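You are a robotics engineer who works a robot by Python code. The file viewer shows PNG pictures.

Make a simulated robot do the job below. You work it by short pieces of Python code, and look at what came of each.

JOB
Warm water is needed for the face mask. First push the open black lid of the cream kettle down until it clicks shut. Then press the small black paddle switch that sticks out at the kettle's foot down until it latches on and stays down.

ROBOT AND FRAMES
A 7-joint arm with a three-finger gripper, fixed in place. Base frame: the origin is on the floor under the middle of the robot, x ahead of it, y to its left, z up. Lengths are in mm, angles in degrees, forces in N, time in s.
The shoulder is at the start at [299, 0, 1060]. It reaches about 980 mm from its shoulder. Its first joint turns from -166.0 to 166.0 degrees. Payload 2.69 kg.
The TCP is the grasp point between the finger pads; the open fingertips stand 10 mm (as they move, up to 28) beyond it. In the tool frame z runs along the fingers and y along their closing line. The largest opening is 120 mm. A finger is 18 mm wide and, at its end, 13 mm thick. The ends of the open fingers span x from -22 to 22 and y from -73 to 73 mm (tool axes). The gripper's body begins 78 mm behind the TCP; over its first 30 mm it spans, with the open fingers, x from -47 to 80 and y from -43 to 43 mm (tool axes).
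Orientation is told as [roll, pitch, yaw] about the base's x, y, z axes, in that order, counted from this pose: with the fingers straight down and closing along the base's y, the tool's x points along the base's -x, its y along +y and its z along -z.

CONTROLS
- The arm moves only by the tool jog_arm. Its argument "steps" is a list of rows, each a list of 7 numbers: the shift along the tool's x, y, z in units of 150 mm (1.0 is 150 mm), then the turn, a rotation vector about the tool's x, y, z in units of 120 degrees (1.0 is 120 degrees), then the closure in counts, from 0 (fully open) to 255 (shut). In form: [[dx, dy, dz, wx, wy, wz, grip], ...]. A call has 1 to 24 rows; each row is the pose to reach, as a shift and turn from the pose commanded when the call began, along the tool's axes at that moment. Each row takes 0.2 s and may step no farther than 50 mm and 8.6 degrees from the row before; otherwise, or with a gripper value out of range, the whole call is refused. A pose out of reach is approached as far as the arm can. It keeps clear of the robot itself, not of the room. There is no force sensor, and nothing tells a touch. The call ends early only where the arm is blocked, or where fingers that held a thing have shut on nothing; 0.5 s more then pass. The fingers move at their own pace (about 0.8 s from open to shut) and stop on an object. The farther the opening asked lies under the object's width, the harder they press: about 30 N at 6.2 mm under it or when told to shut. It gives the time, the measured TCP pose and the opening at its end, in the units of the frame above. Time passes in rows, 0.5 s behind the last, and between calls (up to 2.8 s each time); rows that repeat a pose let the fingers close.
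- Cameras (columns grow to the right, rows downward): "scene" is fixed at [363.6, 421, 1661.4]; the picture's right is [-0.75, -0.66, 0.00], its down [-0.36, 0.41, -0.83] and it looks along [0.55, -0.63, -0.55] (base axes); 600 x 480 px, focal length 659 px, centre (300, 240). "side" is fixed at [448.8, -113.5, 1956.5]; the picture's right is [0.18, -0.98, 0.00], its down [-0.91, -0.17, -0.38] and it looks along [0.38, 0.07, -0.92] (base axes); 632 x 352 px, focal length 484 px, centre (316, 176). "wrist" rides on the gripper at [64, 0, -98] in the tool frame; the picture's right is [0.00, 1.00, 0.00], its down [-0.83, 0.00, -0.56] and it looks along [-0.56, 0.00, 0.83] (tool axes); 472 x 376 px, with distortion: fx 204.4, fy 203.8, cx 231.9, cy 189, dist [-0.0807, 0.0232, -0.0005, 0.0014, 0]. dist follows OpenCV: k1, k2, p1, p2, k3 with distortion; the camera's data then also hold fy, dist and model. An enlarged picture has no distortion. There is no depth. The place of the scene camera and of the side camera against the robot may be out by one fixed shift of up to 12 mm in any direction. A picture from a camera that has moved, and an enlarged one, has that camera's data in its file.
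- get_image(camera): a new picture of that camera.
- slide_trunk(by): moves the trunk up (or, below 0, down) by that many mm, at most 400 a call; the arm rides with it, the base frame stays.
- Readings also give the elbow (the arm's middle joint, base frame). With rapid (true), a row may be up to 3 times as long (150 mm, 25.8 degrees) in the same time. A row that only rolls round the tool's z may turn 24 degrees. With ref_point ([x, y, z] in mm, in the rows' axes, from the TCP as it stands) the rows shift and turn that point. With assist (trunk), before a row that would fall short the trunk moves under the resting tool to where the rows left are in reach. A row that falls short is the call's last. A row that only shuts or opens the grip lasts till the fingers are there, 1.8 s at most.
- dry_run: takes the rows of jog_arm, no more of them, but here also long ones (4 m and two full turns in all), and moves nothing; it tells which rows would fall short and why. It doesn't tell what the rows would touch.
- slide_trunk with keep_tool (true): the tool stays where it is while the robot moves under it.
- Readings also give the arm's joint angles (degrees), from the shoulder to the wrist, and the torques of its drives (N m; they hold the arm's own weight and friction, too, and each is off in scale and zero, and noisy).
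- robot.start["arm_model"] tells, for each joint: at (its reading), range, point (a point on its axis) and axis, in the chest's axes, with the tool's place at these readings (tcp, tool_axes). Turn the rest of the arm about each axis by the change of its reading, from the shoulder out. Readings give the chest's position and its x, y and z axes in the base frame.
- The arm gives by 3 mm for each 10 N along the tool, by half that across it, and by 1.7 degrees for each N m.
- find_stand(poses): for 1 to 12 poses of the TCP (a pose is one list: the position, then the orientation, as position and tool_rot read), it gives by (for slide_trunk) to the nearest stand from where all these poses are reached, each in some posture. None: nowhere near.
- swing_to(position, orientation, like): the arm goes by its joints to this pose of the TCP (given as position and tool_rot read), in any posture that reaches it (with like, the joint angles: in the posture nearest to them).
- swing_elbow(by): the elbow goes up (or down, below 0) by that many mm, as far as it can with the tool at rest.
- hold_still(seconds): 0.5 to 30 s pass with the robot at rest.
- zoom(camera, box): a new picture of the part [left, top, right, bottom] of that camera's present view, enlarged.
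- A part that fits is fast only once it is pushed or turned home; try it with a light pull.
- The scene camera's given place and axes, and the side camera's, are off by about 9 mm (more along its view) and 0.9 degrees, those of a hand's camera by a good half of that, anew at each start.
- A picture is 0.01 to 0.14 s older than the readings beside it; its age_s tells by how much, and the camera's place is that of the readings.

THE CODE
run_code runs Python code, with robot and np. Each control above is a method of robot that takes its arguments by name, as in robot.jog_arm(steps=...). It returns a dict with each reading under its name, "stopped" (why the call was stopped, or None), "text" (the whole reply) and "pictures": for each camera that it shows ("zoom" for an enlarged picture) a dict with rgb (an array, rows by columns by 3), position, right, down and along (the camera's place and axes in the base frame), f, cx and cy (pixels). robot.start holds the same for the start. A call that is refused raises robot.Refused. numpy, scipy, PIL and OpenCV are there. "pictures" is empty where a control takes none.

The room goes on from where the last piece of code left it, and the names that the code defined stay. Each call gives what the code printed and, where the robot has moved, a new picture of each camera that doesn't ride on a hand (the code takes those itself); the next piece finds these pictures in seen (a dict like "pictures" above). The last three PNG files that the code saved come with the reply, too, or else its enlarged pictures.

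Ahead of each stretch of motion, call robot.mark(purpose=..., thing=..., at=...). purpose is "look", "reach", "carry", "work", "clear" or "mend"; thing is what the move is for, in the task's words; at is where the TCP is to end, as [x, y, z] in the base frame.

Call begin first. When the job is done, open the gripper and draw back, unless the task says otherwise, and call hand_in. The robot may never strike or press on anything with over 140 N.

Request:
begin()

```text
The code runs in /workdir/runs/start0.
clock: 0.0
position: [410.4, -271.9, 1370.0]
tool_rot: [0.0, 0.0, 0.0]
finger_gap: 119.9
joint angles: [34.8, -10.1, -25.4, 79.3, -4.6, 109.8, -61.5]
joint torques: [0.06, -4.81, 1.38, -7.89, 0.01, 0.08, 0.05]
elbow: [261.5, 7.1, 1455.6]
trunk travel left (down, up): [-357.0, 229.0]
chest position: [300.5, -1.2, 1059.8]
chest axes: [[1.0, -0.0002, -0.0007], [0.0002, 1.0, 0.0001], [0.0007, -0.0001, 1.0]]
at 0 s; pictures: scene, side
```

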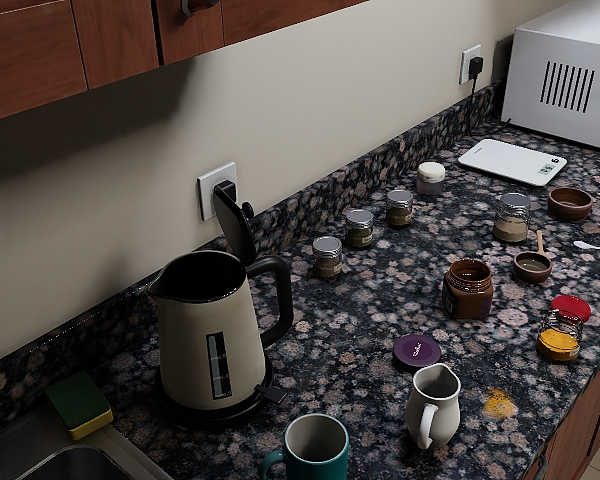

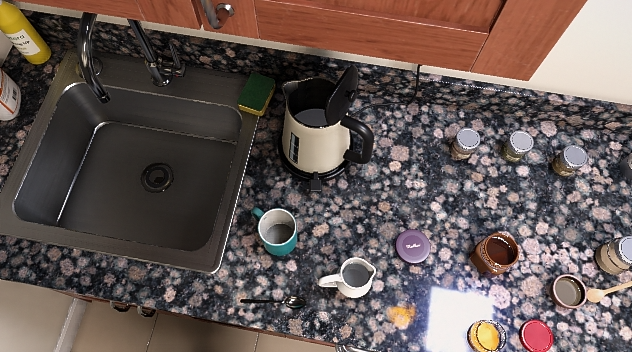

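```python
from PIL import Image
print({k:(v if k!='pictures' else None) for k,v in robot.start.items()})
for c,p in robot.start['pictures'].items():
    print(c,{k:v for k,v in p.items() if k!='rgb'})
z1=robot.zoom(camera='scene',box=[110,160,330,440])['pictures']['zoom']
z2=robot.zoom(camera='side',box=[250,55,400,205])['pictures']['zoom']
w=robot.get_image(camera='wrist')['pictures']['wrist']
for n,p in (('z1',z1),('z2',z2),('w0',w)):
    print(n,p['rgb'].shape,{k:v for k,v in p.items() if k!='rgb'})
    Image.fromarray(p['rgb']).save(n+'.png')
```

```text
{'stopped': None, 'text': 'clock: 0.0\nposition: [410.4, -271.9, 1370.0]\ntool_rot: [0.0, 0.0, 0.0]\nfinger_gap: 119.9\njoint angles: [34.8, -10.1, -25.4, 79.3, -4.6, 109.8, -61.5]\njoint torques: [0.06, -4.81, 1.38, -7.89, 0.01, 0.08, 0.05]\nelbow: [261.5, 7.1, 1455.6]\ntrunk travel left (down, up): [-357.0, 229.0]\nchest position: [300.5, -1.2, 1059.8]\nchest axes: [[1.0, -0.0002, -0.0007], [0.0002, 1.0, 0.0001], [0.0007, -0.0001, 1.0]]', 'clock': 0.0, 'position': [410.4, -271.9, 1370.0], 'tool_rot': [0.0, 0.0, 0.0], 'finger_gap': 119.9, 'joint angles': [34.8, -10.1, -25.4, 79.3, -4.6, 109.8, -61.5], 'joint torques': [0.06, -4.81, 1.38, -7.89, 0.01, 0.08, 0.05], 'elbow': [261.5, 7.1, 1455.6], 'trunk travel left (down, up)': [-357.0, 229.0], 'chest position': [300.5, -1.2, 1059.8], 'chest axes': [[1.0, -0.0002, -0.0007], [0.0002, 1.0, 0.0001], [0.0007, -0.0001, 1.0]], 'pictures': None, 'arm_model': {'at': [34.83, -10.08, -25.43, 79.3, -4.58, 109.76, -61.46], 'range': [[-164.0, 164.0], [-84.0, 118.0], [-147.0, 147.0], [2.0, 147.0], [-164.0, 164.0], [-115.0, 115.0], [-172.0, 172.0]], 'point': [[-0.6, 0.1, -156.4], [-0.7, 0.1, 1.4], [-17.7, 11.9, 117.3], [-38.7, 6.2, 393.7], [2.4, -75.8, 467.5], [108.6, -271.4, 547.5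], [108.7, -271.4, 477.5]], 'axis': [[0.0007, -0.0001, -1.0], [0.5712, 0.8208, 0.0003], [-0.1444, 0.1001, 0.9844], [0.8628, 0.4998, 0.0757], [0.4492, -0.8268, 0.3385], [0.8786, 0.4776, 0.0006], [0.0008, -0.0002, -1.0]], 'slides': [False, False, False, False, False, False, False], 'tcp': [108.8, -271.4, 312.1], 'tool_axes': [[-1.0, 0.0002, -0.0008], [0.0002, 1.0, -0.0002], [0.0008, -0.0002, -1.0]]}}
scene {'position': array([ 363.6,  421. , 1661.4]), 'right': array([-0.7507, -0.6607,  0.    ]), 'down': array([-0.3636,  0.4132, -0.8349]), 'along': array([ 0.5516, -0.6267, -0.5504]), 'f': 659.4, 'cx': 300.0, 'cy': 240.0, 'age_s': 0.102}
wrist {'position': array([ 347.4, -271. , 1467.5]), 'right': array([-0.0018,  1.    ,  0.    ]), 'down': array([0.8312, 0.0014, 0.556 ]), 'along': array([ 0.556 ,  0.001 , -0.8312]), 'f': 204.4, 'cx': 231.9, 'cy': 189.0, 'fy': 203.8, 'dist': array([-0.0807,  0.0232, -0.0005,  0.0014,  0.    ]), 'model': 'radial', 'age_s': 0.026}
side {'position': array([ 448.8, -113.5, 1956.5]), 'right': array([ 0.1848, -0.9828,  0.    ]), 'down': array([-0.9071, -0.1705, -0.3848]), 'along': array([ 0.3782,  0.0711, -0.923 ]), 'f': 483.6, 'cx': 316.0, 'cy': 176.0, 'age_s': 0.053}
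z1 (480, 600, 3) {'position': array([ 363.6,  421. , 1661.4]), 'right': array([-0.7507, -0.6607,  0.    ]), 'down': array([-0.3636,  0.4132, -0.8349]), 'along': array([ 0.5516, -0.6267, -0.5504]), 'f': 1130.4, 'cx': 437.1, 'cy': 137.1, 'age_s': 0.102}
z2 (352, 632, 3) {'position': array([ 448.8, -113.5, 1956.5]), 'right': array([ 0.1848, -0.9828,  0.    ]), 'down': array([-0.9071, -0.1705, -0.3848]), 'along': array([ 0.3782,  0.0711, -0.923 ]), 'f': 1134.7, 'cx': 294.9, 'cy': 283.9, 'age_s': 0.053}
w0 (376, 472, 3) {'position': array([ 347.4, -271. , 1467.5]), 'right': array([-0.0018,  1.    ,  0.    ]), 'down': array([0.8312, 0.0014, 0.556 ]), 'along': array([ 0.556 ,  0.001 , -0.8312]), 'f': 204.4, 'cx': 231.9, 'cy': 189.0, 'fy': 203.8, 'dist': array([-0.0807,  0.0232, -0.0005,  0.0014,  0.    ]), 'model': 'radial', 'age_s': 0.026}
at 0 s; pictures: z1.png, z2.png, w0.png
```

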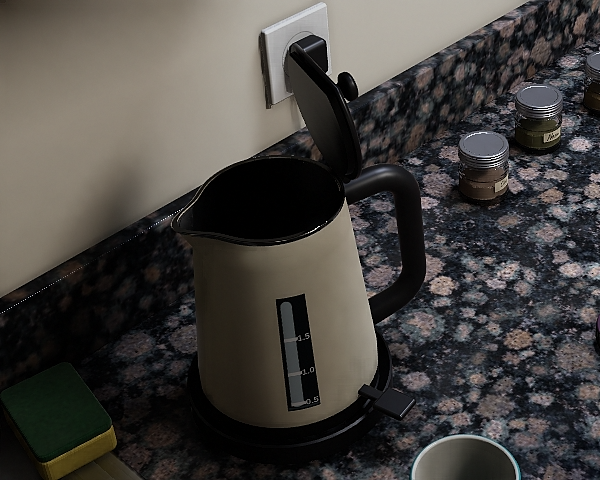

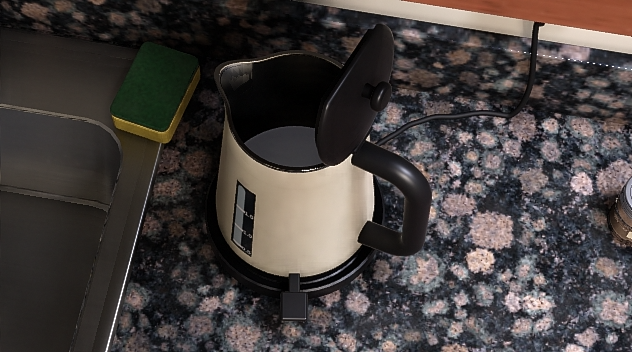

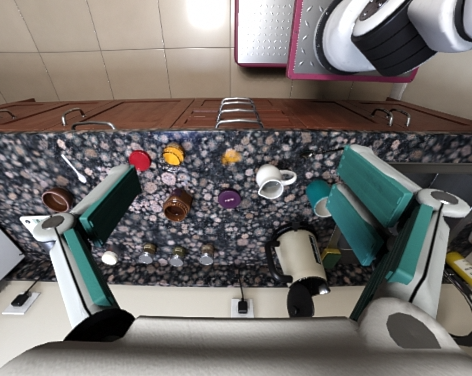

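```python
def Z(cam,box,name,sc=2):
    p=robot.zoom(camera=cam,box=box)['pictures']['zoom']
    im=Image.fromarray(p['rgb'])
    im=im.resize((im.width*sc,im.height*sc),Image.LANCZOS)
    a=np.asarray(im).astype(float)/255
    a=(a**0.6*255).astype(np.uint8)
    Image.fromarray(a).save(name+'.png')
    q=dict(p); q['f']=p['f']*sc;q['cx']=p['cx']*sc;q['cy']=p['cy']*sc; q['rgb']=a
    print(name,a.shape,q['f'],q['cx'],q['cy'])
    return q
A=Z('scene',[135,175,305,311],'A')
B=Z('side',[270,60,400,135],'B')
Wz=Z('wrist',[240,210,380,322],'Wz')
```

```text
A (960, 1200, 3) 4654.6 1164.8 458.8
B (704, 1264, 3) 4539.0 453.6 1088.8
Wz (752, 944, 3) 1274.2 -42.8 -131.4
at 0 s; pictures: A.png, B.png, Wz.png
```

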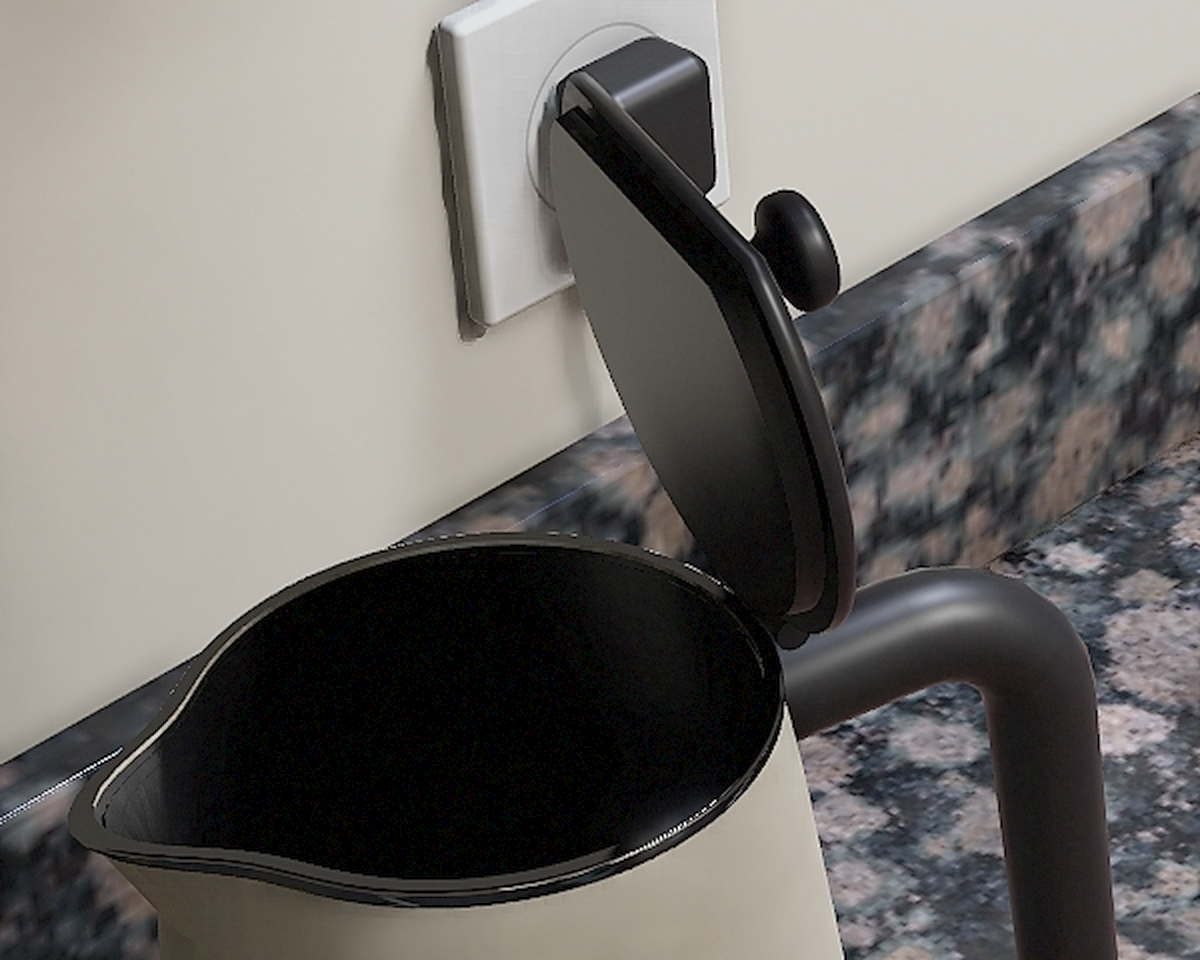

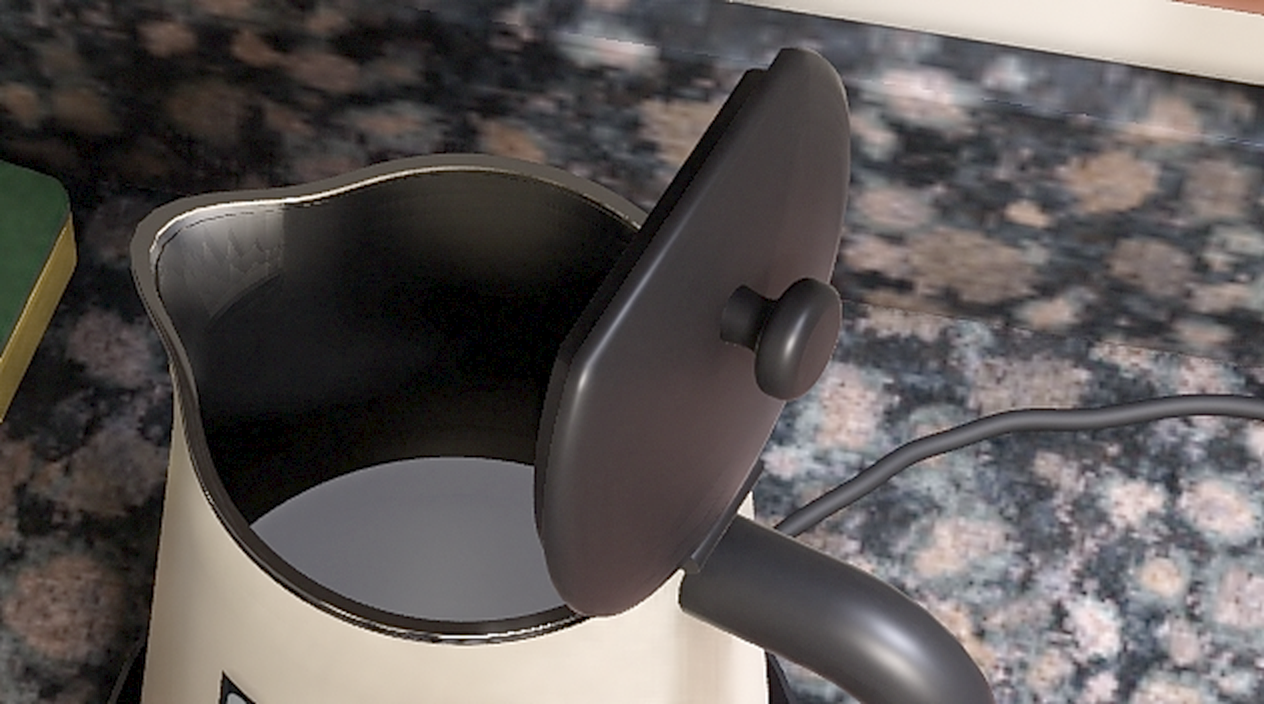

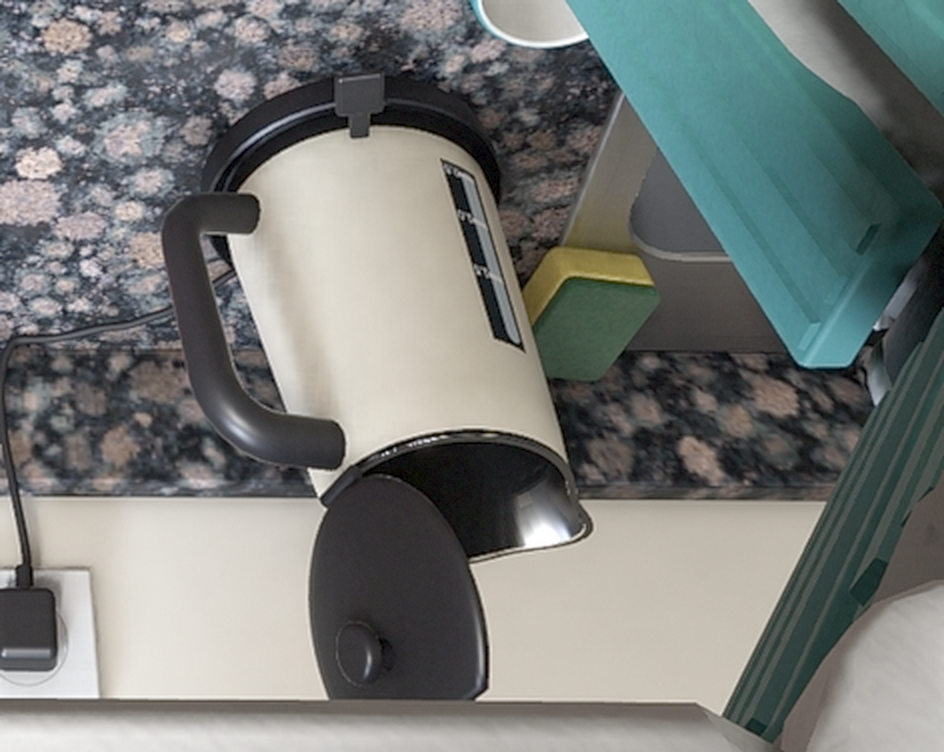

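```python
C=Z('scene',[220,355,320,435],'C')
D=Z('side',[262,150,368,209],'D')
E=Z('wrist',[260,195,340,259],'E')
def ray(p,u,v):
    d=p['along']+p['right']*(u-p['cx'])/p['f']+p['down']*(v-p['cy'])/p['f']
    return np.array(p['position'],float),d/np.linalg.norm(d)
def tri(*obs):
    M=np.zeros((3,3));b=np.zeros(3);R=[]
    for p,u,v in obs:
        o,d=ray(p,u,v);P=np.eye(3)-np.outer(d,d);M+=P;b+=P@o;R.append((o,P))
    x=np.linalg.solve(M,b)
    return x.round(1),[round(float(np.linalg.norm(P@(x-o))),1) for o,P in R]
def proj(p,x):
    d=np.array(x,float)-p['position'];z=d@p['along']
    return np.array([p['cx']+p['f']*(d@p['right'])/z,p['cy']+p['f']*(d@p['down'])/z])
def onz(p,u,v,z):
    o,d=ray(p,u,v);return o+d*(z-o[2])/d[2]
print('knob',tri((A,797,250),(B,799,339),(Wz,360,654)))
print('spout',tri((A,72,835),(B,138,228),(Wz,592,530)))
print('hinge near end',tri((A,793,635),(B,690,566),(Wz,357,473)))
print('lid corner near',tri((A,757,262),(B,580,367),(Wz,485,690)))
print('lid corner far',tri((A,578,77),(B,785,52)))
```

```text
C (960, 1200, 3) 7912.8 960.0 -1380.0
D (704, 1264, 3) 5766.2 644.0 310.2
E (752, 944, 3) 2320.2 -319.0 -68.6
knob (array([ 917.4,  -98.1, 1209.1]), [3.4, 6.4, 3.9])
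spout (array([ 968.2,   46.7, 1128.6]), [4.2, 7.5, 4.0])
hinge near end (array([ 906.8,  -82. , 1134.5]), [3.1, 5.9, 3.4])
lid corner near (array([ 888.3,  -60.8, 1235. ]), [3.4, 6.7, 4.3])
lid corner far (array([ 957.2,  -82.3, 1242. ]), [3.5, 3.5])
at 0 s; pictures: C.png, D.png, E.png
```

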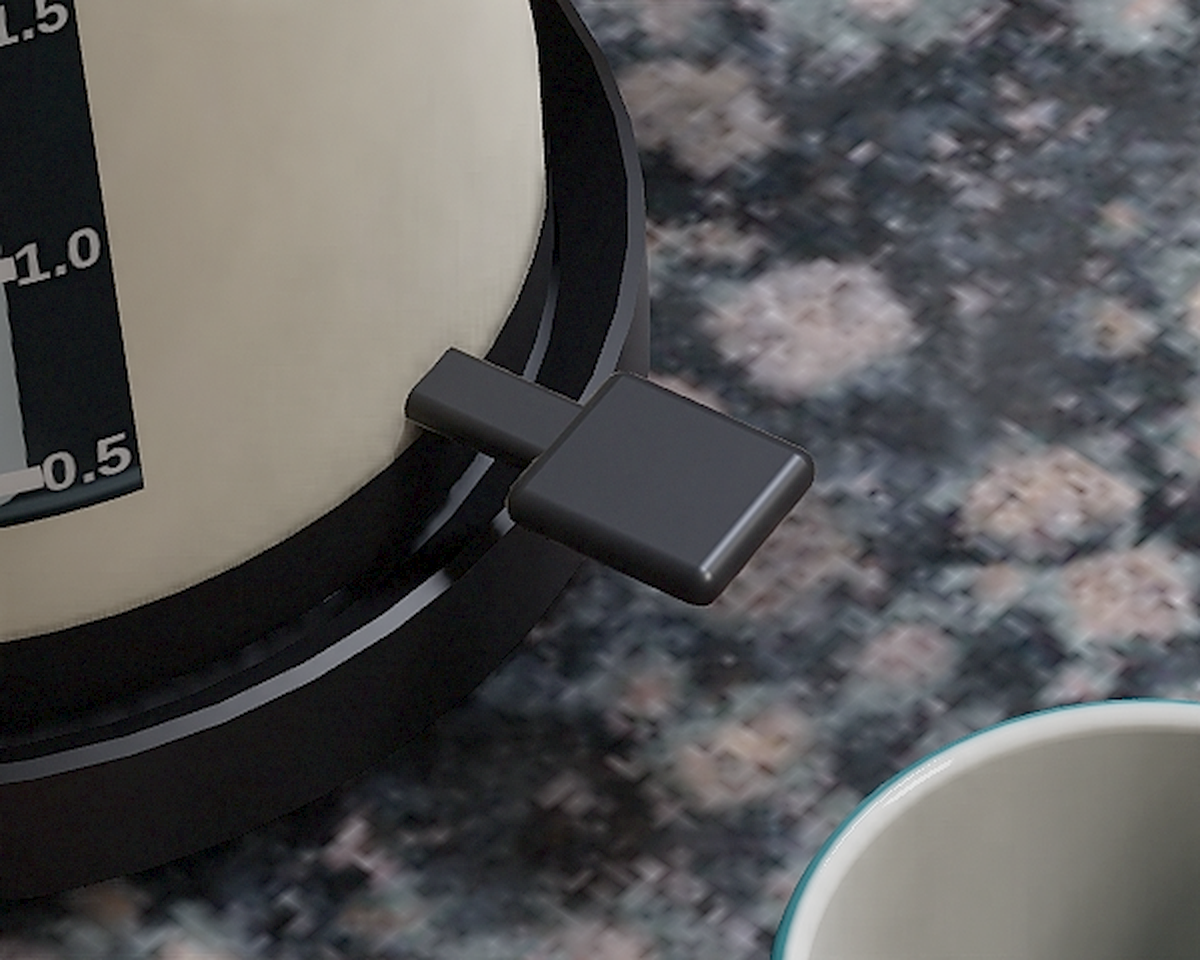

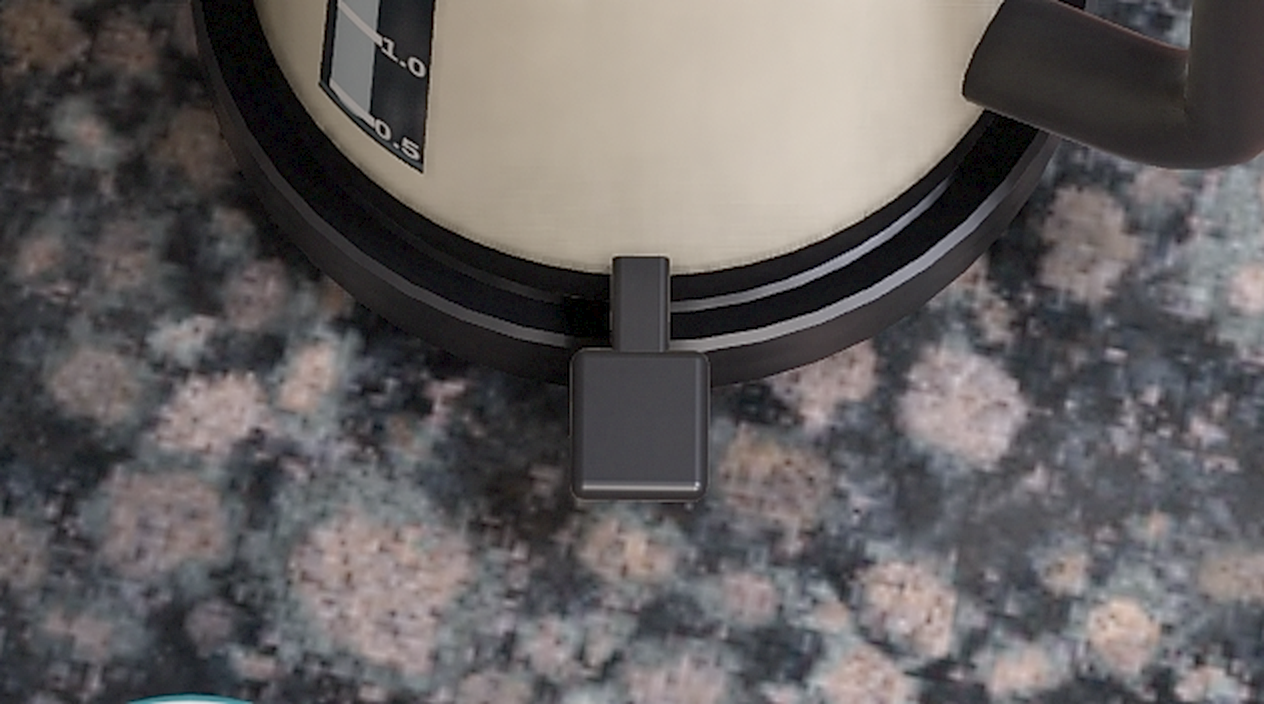

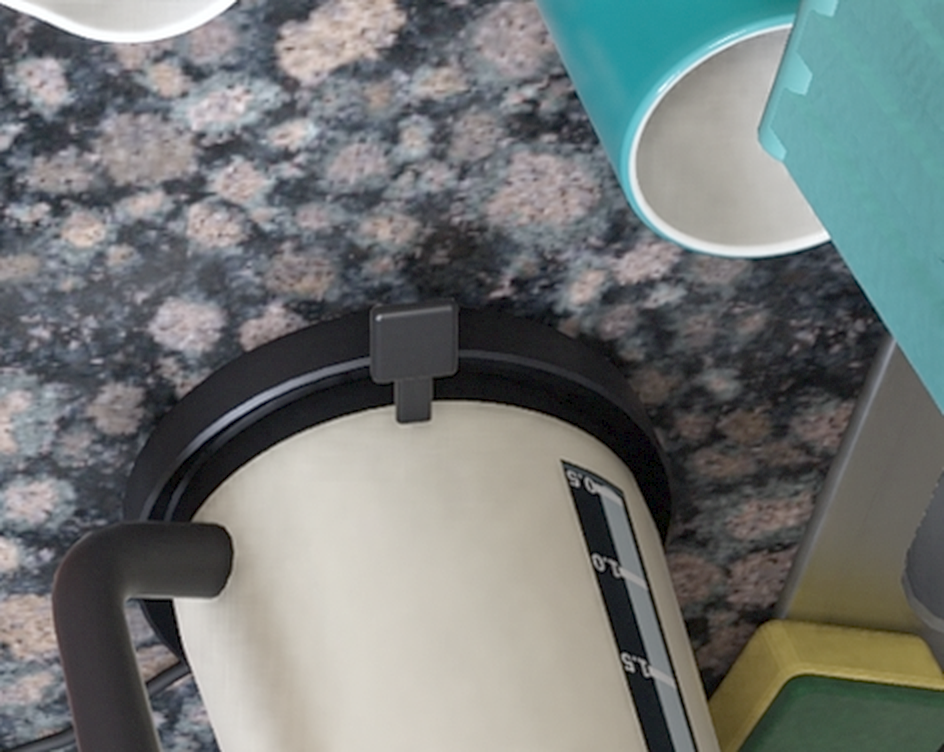

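```python
S0=robot.start['pictures']['scene'];T0=robot.start['pictures']['side']
pts={
'p_ol':[(C,706,577),(D,580,486),(E,452,311)],
'p_or':[(C,797,458),(D,698,486),(E,378,317)],
'p_il':[(C,522,485),(D,580,355),(E,452,371)],
'p_ir':[(C,620,377),(D,701,355),(E,378,377)],
's_l':[(C,413,393),(D,617,258),(E,428,420)],
's_r':[(C,452,349),(D,665,258),(E,400,422)],
'gauge':[(C,143,488),(D,423,172),(E,561,460)],
'knob':[(A,797,250),(B,799,339),(Wz,360,654)],
'spout':[(A,72,835),(B,138,228),(Wz,592,530)],
'hn':[(A,793,635),(B,690,566),(Wz,357,473)],
'lcn':[(A,757,262),(B,580,367),(Wz,485,690)],
'lcf':[(A,578,77),(B,785,52)],
'mug':[(S0,317,438),(T0,277,226)],
'purple':[(S0,417,349),(T0,413,245)],
'j1':[(S0,327,245),(T0,468,139)],
'j3':[(S0,400,197),(T0,574,156)],
'red':[(S0,571,306),(T0,537,335)],
}
for k,v in pts.items(): print(k,tri(*v))
F=Z('scene',[0,0,300,240],'F')
G=Z('side',[150,0,450,167],'G')
H=Z('wrist',[100,110,350,309],'H')
```

```text
p_ol (array([815.1, -39.7, 965.5]), [5.1, 8.1, 5.2])
p_or (array([819.4, -60.7, 964.6]), [4.6, 7.9, 4.8])
p_il (array([840.2, -35.1, 965.8]), [4.9, 8.4, 5.0])
p_ir (array([844.7, -56.5, 964.1]), [4.9, 8.1, 4.6])
s_l (array([861.3, -38.1, 964.7]), [4.9, 8.4, 5.1])
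s_r (array([862.9, -46.6, 964.3]), [4.8, 8.2, 4.8])
gauge (array([867.3,   0. , 975.1]), [5.1, 8.1, 4.9])
knob (array([ 917.4,  -98.1, 1209.1]), [3.4, 6.4, 3.9])
spout (array([ 968.2,   46.7, 1128.6]), [4.2, 7.5, 4.0])
hn (array([ 906.8,  -82. , 1134.5]), [3.1, 5.9, 3.4])
lcn (array([ 888.3,  -60.8, 1235. ]), [3.4, 6.7, 4.3])
lcf (array([ 957.2,  -82.3, 1242. ]), [3.5, 3.5])
mug (array([ 702.5,   12.3, 1030.6]), [5.5, 5.5])
purple (array([ 734.9, -268.1,  959.2]), [5.4, 5.4])
j1 (array([ 987.1, -355.8,  997.1]), [4.3, 4.3])
j3 (array([ 984.9, -584.4, 1000.7]), [5.4, 5.4])
red (array([ 598.6, -526.6,  960. ]), [6.3, 6.3])
F (960, 1200, 3) 2637.6 1200.0 960.0
G (704, 1264, 3) 2037.4 699.4 741.6
H (752, 944, 3) 732.2 500.8 296.2
at 0 s; pictures: F.png, G.png, H.png
```

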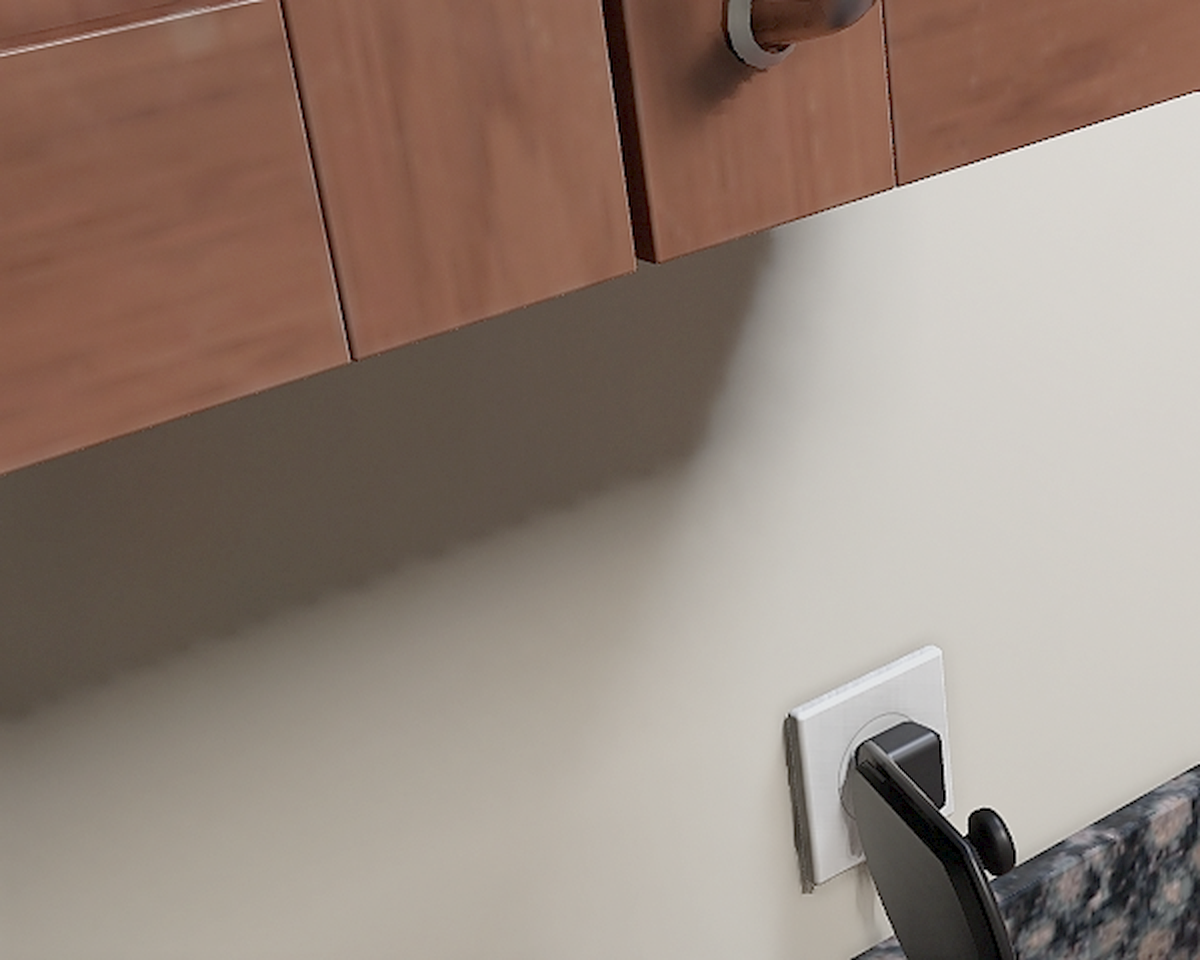

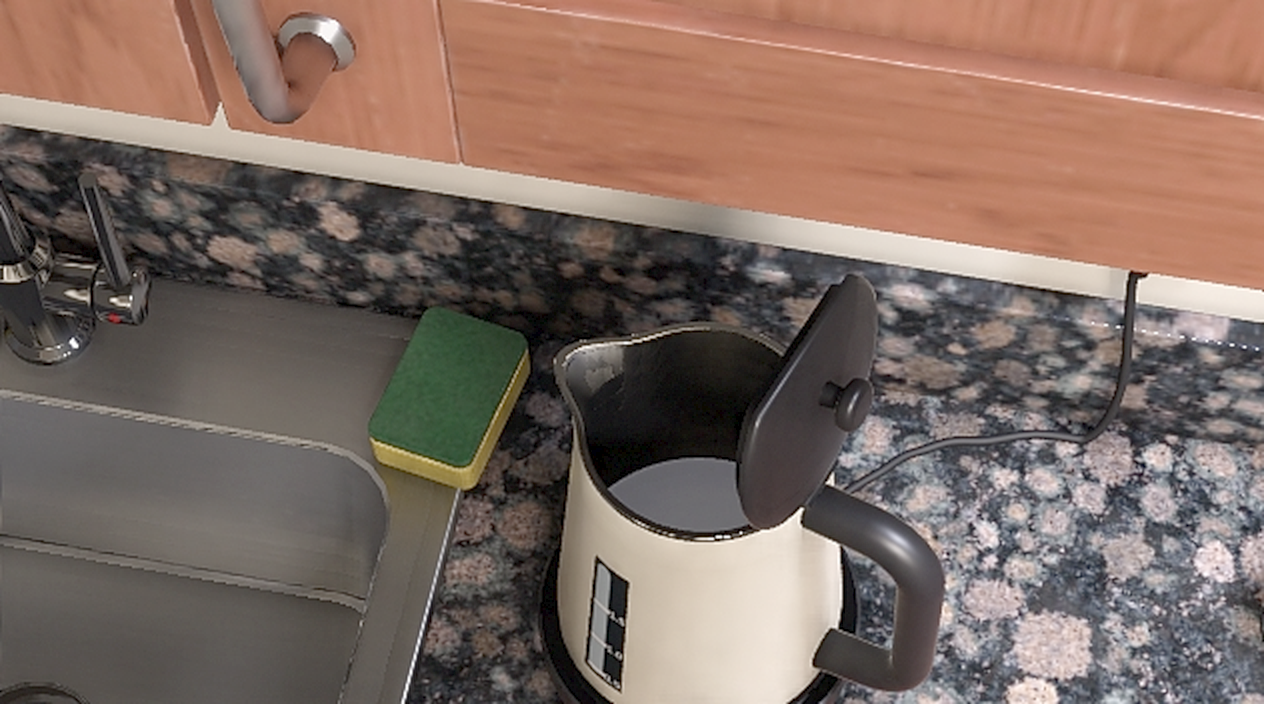

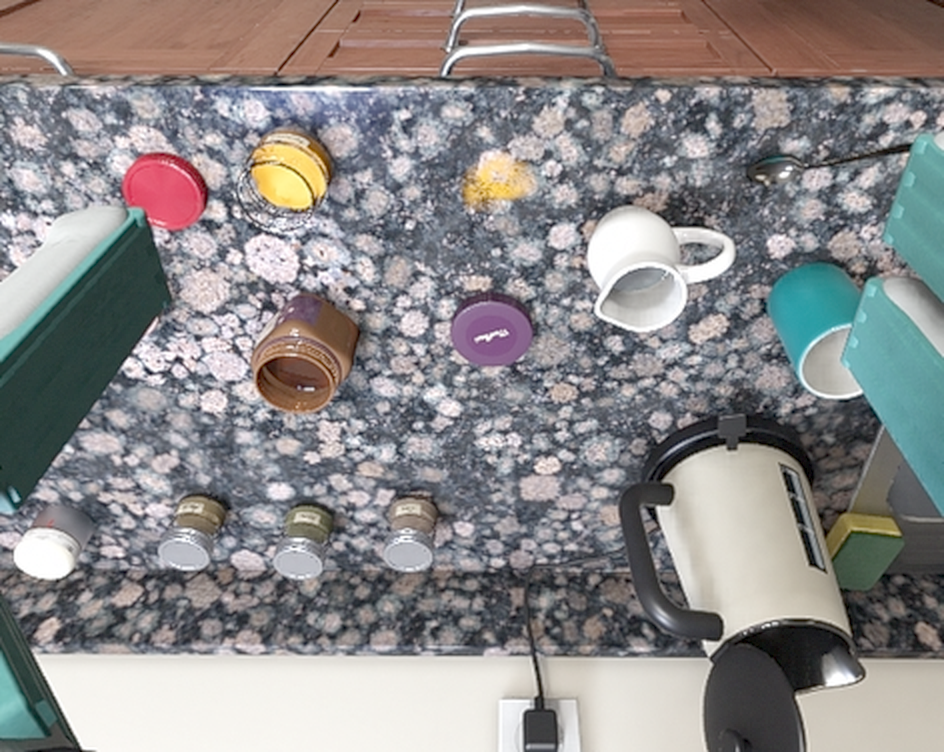

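```python
from scipy.optimize import least_squares
from scipy.spatial.transform import Rotation as Rot
pts['cab1']=[(F,658,264),(G,230,127)]
pts['cab2']=[(F,897,186),(G,463,164)]
pts['purple'].append((H,492,334))
pts['j1'].append((H,408,553))
pts['j3'].append((H,184,553))
pts['red'].append((H,165,194))
pts['j2']=[(S0,359,217),(T0,521,141),(H,298,562)]
def camid(p): return tuple(np.round(p['position'],0))
def corr(p,x):
    R=Rot.from_rotvec(np.radians(x[3:6])).as_matrix()
    q=dict(p);q['position']=p['position']+x[:3]
    for k in('right','down','along'):q[k]=R@p[k]
    return q
ids=[camid(S0),camid(T0),camid(H)]
names=list(pts)
def res(x):
    r=[]
    cs=x[:18].reshape(3,6);sh=x[18:21];P=x[21:].reshape(-1,3)
    for i,n in enumerate(names):
        for p,u,v in pts[n]:
            q=corr(p,cs[ids.index(camid(p))])
            e=(proj(q,P[i])-[u,v])/p['f']*800
            r+=list(e/(1.5 if p['f']<1000 else 0.7))
    r+=list((cs[0,:3]-sh)/5)+list((cs[1,:3]-sh)/5)+list(sh/5)+list(cs[2,:3]/3)
    r+=list(cs[0,3:]/.52)+list(cs[1,3:]/.52)+list(cs[2,3:]/.3)
    return np.array(r)
x0=np.r_[np.zeros(21),np.concatenate([tri(*pts[n])[0] for n in names])]
s=least_squares(res,x0,loss='soft_l1')
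print(s.x[:18].reshape(3,6).round(2),s.x[18:21],s.cost)
cov=np.linalg.inv(s.jac.T@s.jac);sd=np.sqrt(np.diag(cov))
P={n:s.x[21+3*i:24+3*i] for i,n in enumerate(names)}
for i,n in enumerate(names):print(n,P[n].round(1),sd[21+3*i:24+3*i].round(1))
cs=s.x[:18].reshape(3,6)
def K(p): return corr(p,cs[ids.index(camid(p))])
# rim
for u,v in [(450,155),(560,175),(630,213),(450,643),(560,628),(300,600),(215,510),(175,390),(138,228),(320,180)]:
    print(onz(K(B),u,v,P['spout'][2]).round(1))
print()
for u,v in [(500,533),(650,552),(760,620),(780,720),(650,860),(450,905),(300,578),(230,632)]:
    print(onz(K(A),u,v,P['spout'][2]).round(1))
print('hinge far',onz(K(B),760,467,P['hn'][2]))
print('knob base',tri((K(B),738,316),(K(Wz),387,655)))
print('handle bend',tri((K(A),1030,630),(K(G),912,560),(K(Wz),238,425)))
print('handle low',tri((K(G),905,668),(K(Wz),186,215)))
```

```text
[[ 3.4   0.65 -3.85  0.76 -0.54  0.07]
 [ 3.42  0.93 -1.69 -0.31 -0.   -0.23]
 [-0.79 -0.19  0.63  0.04  0.08  0.1 ]] [ 2.32997809  0.52600316 -1.83339503] 12.756332191294014
p_ol [826.9 -37.3 951.4] [6.4 4.5 7.7]
p_or [831.4 -58.6 950. ] [6.5 4.4 7.7]
p_il [852.3 -32.7 951.7] [6.7 4.5 7.7]
p_ir [856.9 -54.3 949.8] [6.7 4.5 7.8]
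s_l [873.7 -35.8 950.8] [6.9 4.6 7.8]
s_r [875.4 -44.3 950.3] [6.9 4.5 7.8]
gauge [879.1   3.  962.4] [6.9 4.7 7.7]
knob [ 927.3  -96.9 1201.5] [6.8 4.1 5.4]
spout [ 978.2   49.6 1121.3] [7.5 4.8 6.5]
hn [ 917.4  -80.1 1125.7] [6.9 4.2 6.1]
lcn [ 897.5  -59.3 1228.3] [6.4 4.  5.1]
lcf [ 973.2  -85.3 1228. ] [7.1 4.2 5.4]
mug [ 716.1   11.2 1008.5] [5.7 4.6 7.6]
purple [ 750.8 -277.7  926.9] [6.3 4.4 8.9]
j1 [1010.4 -368.   968.7] [9.3 5.5 9.1]
j3 [1011.2 -607.3  968. ] [10.2  8.  10.1]
red [ 611.1 -545.5  922.8] [ 5.8  7.  10.7]
cab1 [ 815.3   90.9 1473.8] [5.3 4.4 3.9]
cab2 [ 815.7   21.5 1473.2] [5.3 4.1 3.8]
j2 [1028.  -488.5  967. ] [10.   6.6  9.6]
[1010.   -13.7 1121.3]
[1009.4  -38.1 1121.3]
[1002.6  -54.6 1121.3]
[ 892.2  -35.4 1121.3]
[ 899.9  -57.2 1121.3]
[ 896.4   -2.9 1121.3]
[ 914.1   18.8 1121.3]
[ 941.1   33.  1121.3]
[ 979.3   49.1 1121.3]
[ 998.5   12.9 1121.3]

[ 993.1  -70.  1121.3]
[ 964.6  -85.1 1121.3]
[ 930.5  -82.9 1121.3]
[ 903.9  -62.1 1121.3]
[ 891.5  -16.2 1121.3]
[ 909.8   16.6 1121.3]
[1012.   -33.1 1121.3]
[1008.1  -12.1 1121.3]
hinge far [ 942.84524341  -92.19417951 1125.72646409]
knob base (array([ 931.1,  -84.4, 1200.2]), [0.2, 0.2])
handle bend (array([ 908. , -134.1, 1104.9]), [3.4, 1.6, 2.1])
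handle low (array([ 914.3, -140.9,  974.3]), [2.7, 2.7])
at 0 s; pictures: none, as the robot has not moved
```

```python
from scipy.spatial.transform import Slerp
R0=np.diag([-1.,1,-1])
def RR(r,p,y): return Rot.from_euler('xyz',[r,p,y],degrees=True).as_matrix()@R0
cmd=[np.array(robot.start['position'],float),RR(0,0,0)]
def rows(poses,base=None):
    p0,Rb=base or cmd
    return [list(map(float,np.r_[Rb.T@(p-p0)/150,np.degrees(Rot.from_matrix(Rb.T@R).as_rotvec())/120,g])) for p,R,g in poses]
def go(poses):
    r=robot.jog_arm(steps=rows(poses))
    cmd[0],cmd[1]=np.array(poses[-1][0],float),poses[-1][1]
    print(r['text'],'\nstopped',r['stopped']);return r
def sl(Ra,Rb,t): return Slerp([0,1],Rot.from_matrix([Ra,Rb]))(t).as_matrix()
ss=lambda t:3*t*t-2*t**3
def line(p,R,n,g=255,base=None):
    p0,Rb=base or cmd
    return [(p0+(np.array(p)-p0)*ss(i/n),sl(Rb,R,ss(i/n)),g) for i in range(1,n+1)]
Hc=np.array([930,-86,1126.]);hv=np.array([.94,-.341,0]);uv=np.array([.341,.94,0]);zv=np.array([0,0,1.])
def lid(th,h,r,n):
    t=np.radians(th);return Hc+hv*h+uv*(r*np.cos(t)-n*np.sin(t))+zv*(r*np.sin(t)+n*np.cos(t))
RL=RR(0,-55,0);c2=np.array([22,13,28.])
pre=lid(80,-38,63,45)-RL@c2
print(pre)
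appr=line(pre,RL,17)
print(robot.dry_run(steps=rows(appr))['text'])
arc=[(lid(t,-36,65+15*(80-t)/80,8)-RL@c2,RL,255) for t in range(80,-1,-20)]
RP=RR(0,-15,15)
rest=[(np.array([820,-30,1170.]),RR(0,-35,8),255),(np.array([828,-48,1020.]),RP,255),(np.array([832,-48,965.]),RP,255)]
print(robot.dry_run(steps=rows([appr[-1]]+arc+rest))['text'])
print('jug',tri((K(S0),436,381),(K(T0),356,272),(K(H),645,298)))
```

```text
[ 872.58103319 -117.41592287 1229.93854163]
every row is in reach
every row is in reach
jug (array([ 653.2, -161. , 1012.2]), [1.0, 1.0, 1.2])
at 0 s; pictures: scene, side
```

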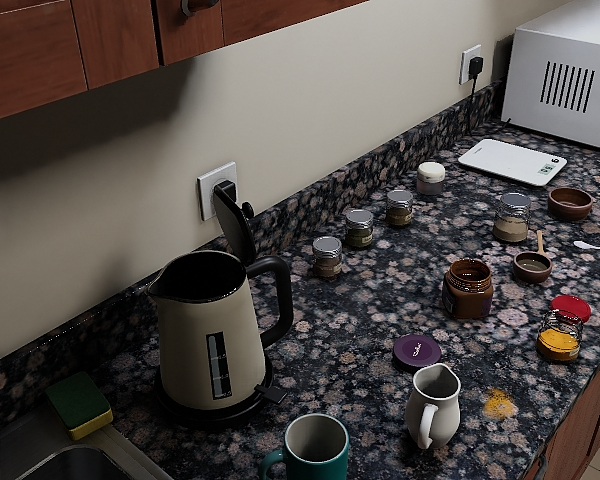

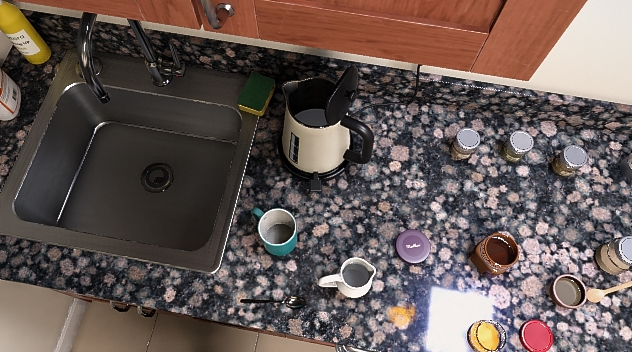

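```python
robot.mark(purpose='reach',thing='black lid of the cream kettle',at=pre.round(1).tolist())
r=go(appr)
A2=Z('scene',[150,130,350,290],'A2')
B2=Z('side',[270,55,430,144],'B2')
W2=Z('wrist',[36,30,436,349],'W2')
```

```text
clock: 4.6
position: [872.3, -117.5, 1230.3]
tool_rot: [0.1, -55.0, -0.4]
finger_gap: 0.1
joint angles: [14.9, 2.7, -2.3, 107.4, 41.9, 21.2, -49.7]
joint torques: [0.04, -12.18, 0.53, -10.27, 0.32, -0.95, 0.1]
elbow: [355.0, -14.8, 1451.1]
joints allow a turn about the tool's z of: [220.0, -120.0]
trunk travel left (down, up): [-357.0, 229.0]
chest position: [300.7, -1.0, 1059.7]
chest axes: [[1.0, 0.0, -0.0009], [0.0, 1.0, 0.0], [0.0009, 0.0, 1.0]] 
stopped None
A2 (960, 1200, 3) 3956.4 900.0 660.0
B2 (704, 1264, 3) 3820.0 363.4 956.4
W2 (752, 944, 3) 445.6 465.0 374.0
at 5 s; pictures: scene, side, A2.png, B2.png, W2.png
```

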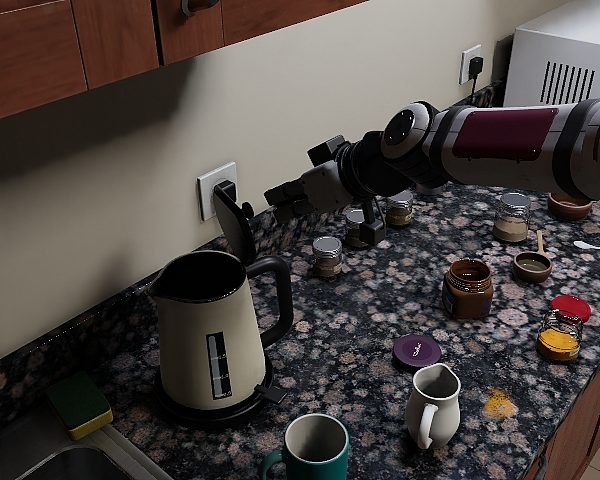

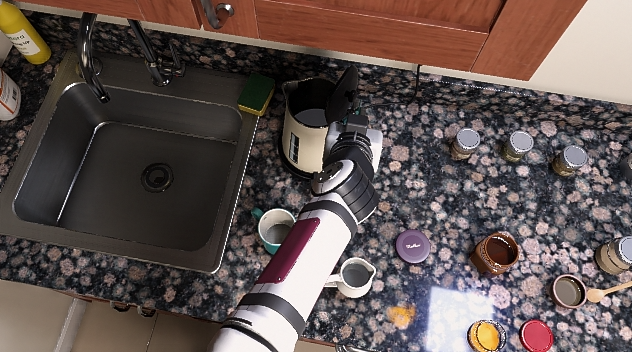

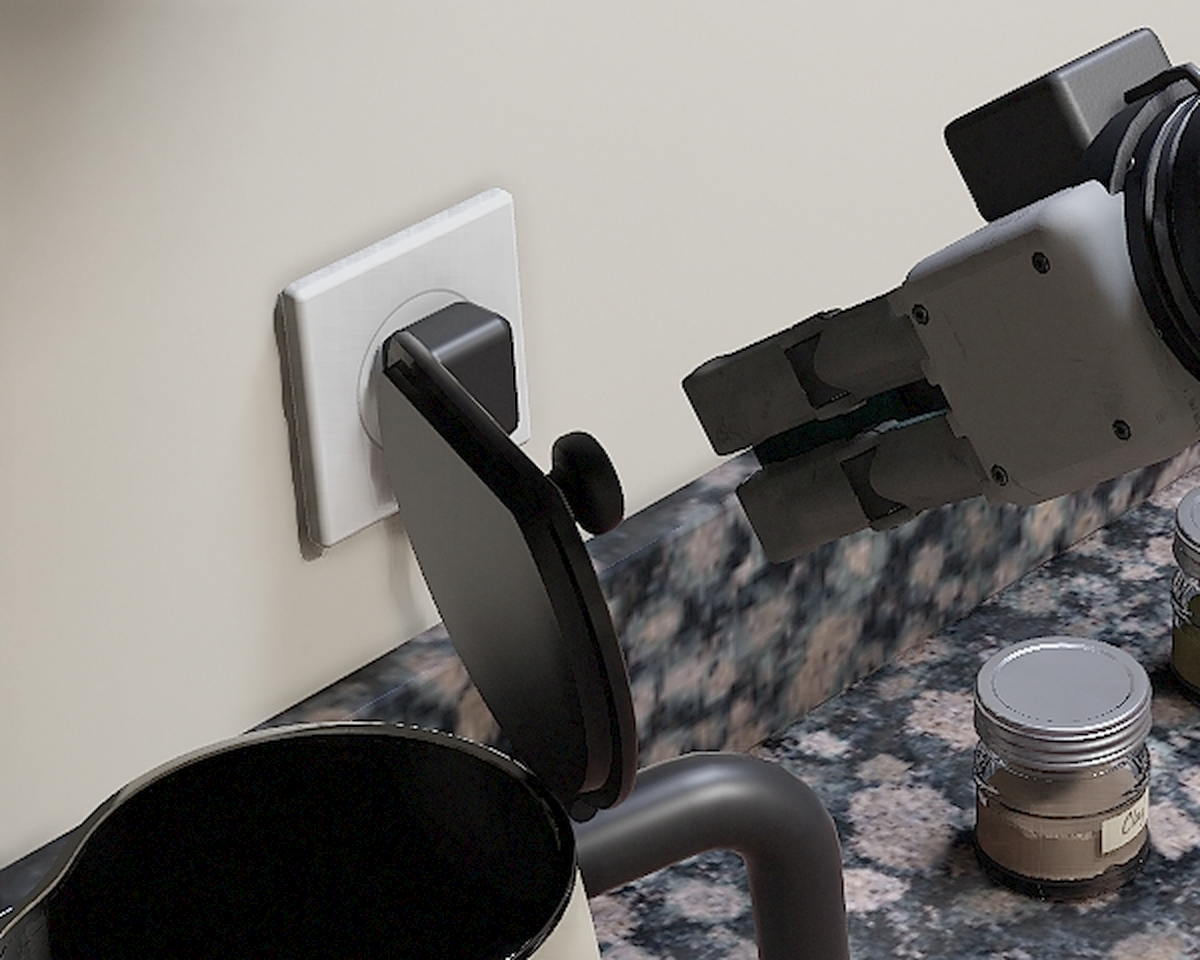

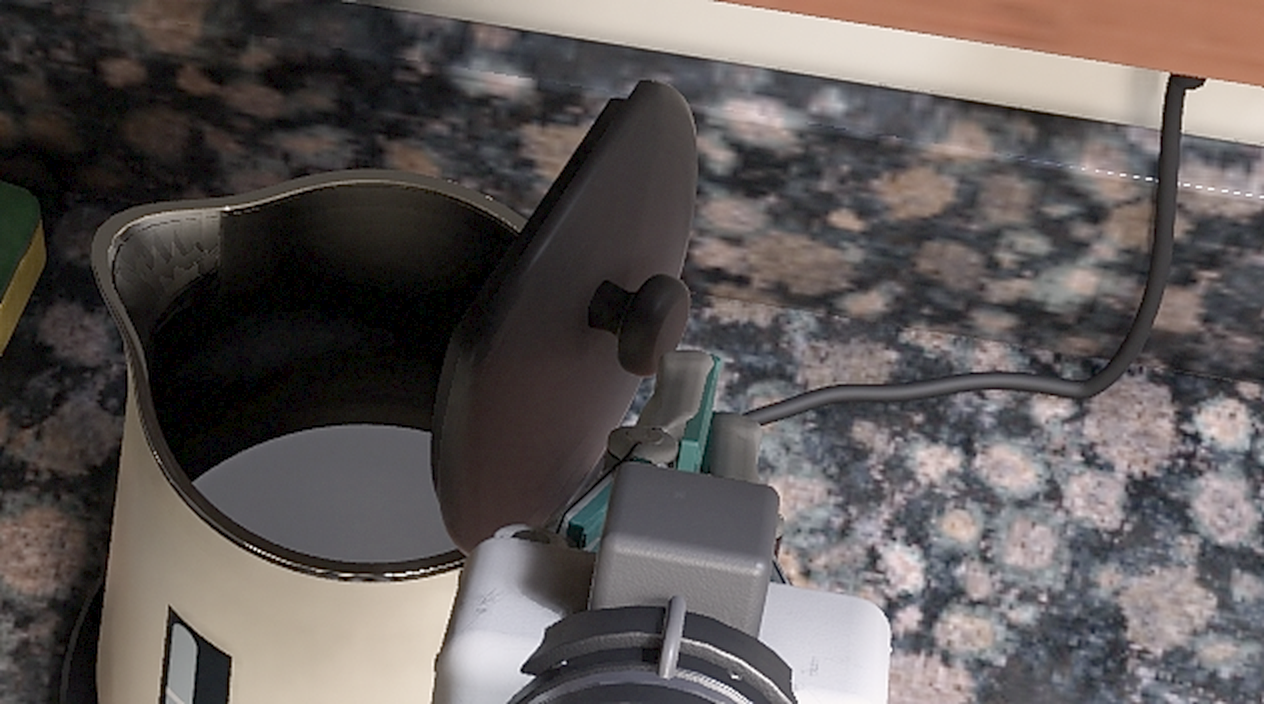

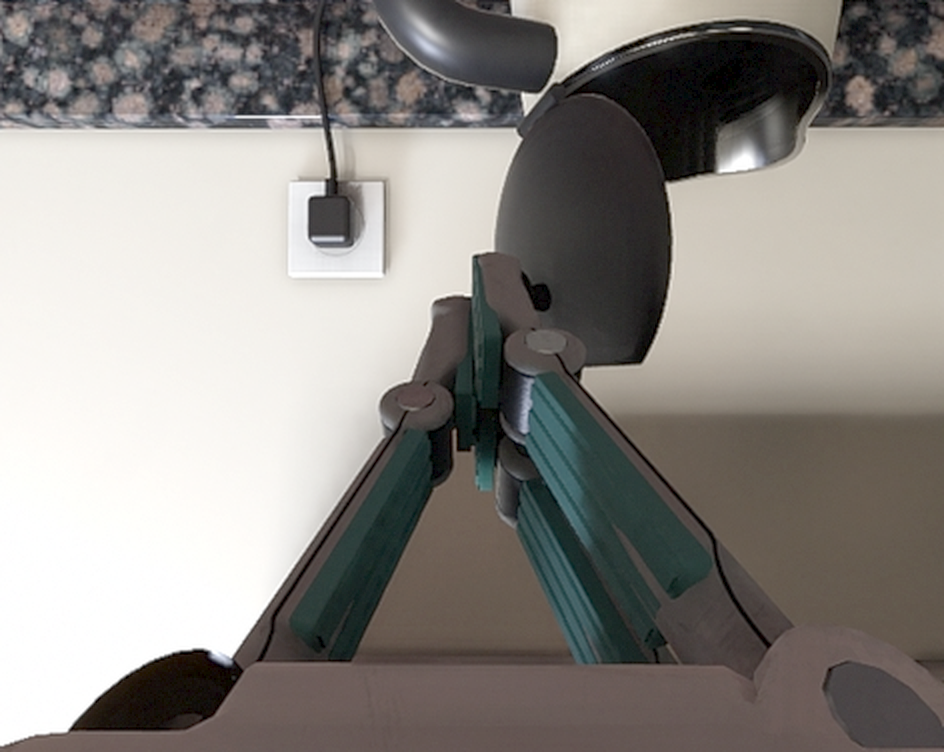

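```python
import cv2
def pose(r): return np.array(r['position'],float),RR(*r['tool_rot'])
ps0=pose(robot.start);ps1=pose(r)
W3=Z('wrist',[200,20,420,195],'W3')
wr=robot.get_image(camera='wrist')['pictures']['wrist']
print({k:v for k,v in W3.items() if k!='rgb'})
print(ps1[1].T@(W3['position']-ps1[0]),ps1[1].T@W3['along'],ps0[1].T@(H['position']-ps0[0]))
def ov(p,ptsw,name,col=(255,0,0)):
    a=p['rgb'].copy()
    for x in ptsw:
        u=proj(p,x);cv2.circle(a,(int(u[0]),int(u[1])),4,col,-1)
    Image.fromarray(a).save(name+'.png')
tp=[(x,y,27) for x in(-22,-4,4,22) for y in(0,13)]+[(9,-13,27),(-9,-13,27)]
tw=[ps1[0]+ps1[1]@np.array(t,float) for t in tp]
ov(K(A2),tw,'A2o');ov(K(B2),tw,'B2o')
print(proj(K(S0),W3['position']))
```

```text
W3 (752, 944, 3) 818.6 137.0 726.6
{'position': array([ 755.9, -117.5, 1234. ]), 'right': array([ 0.0029,  1.    , -0.0026]), 'down': array([0.0212, 0.0025, 0.9998]), 'along': array([ 0.9998, -0.003 , -0.0212]), 'f': 818.6, 'cx': 137.0, 'cy': 726.6, 'age_s': 0.043}
[ 63.73180763  -0.64250169 -97.47047701] [-0.55609374  0.00252931  0.83115091] [ 63.    0.9 -97.5]
[360.29758008 227.98554218]
at 5 s; pictures: W3.png, A2o.png, B2o.png
```

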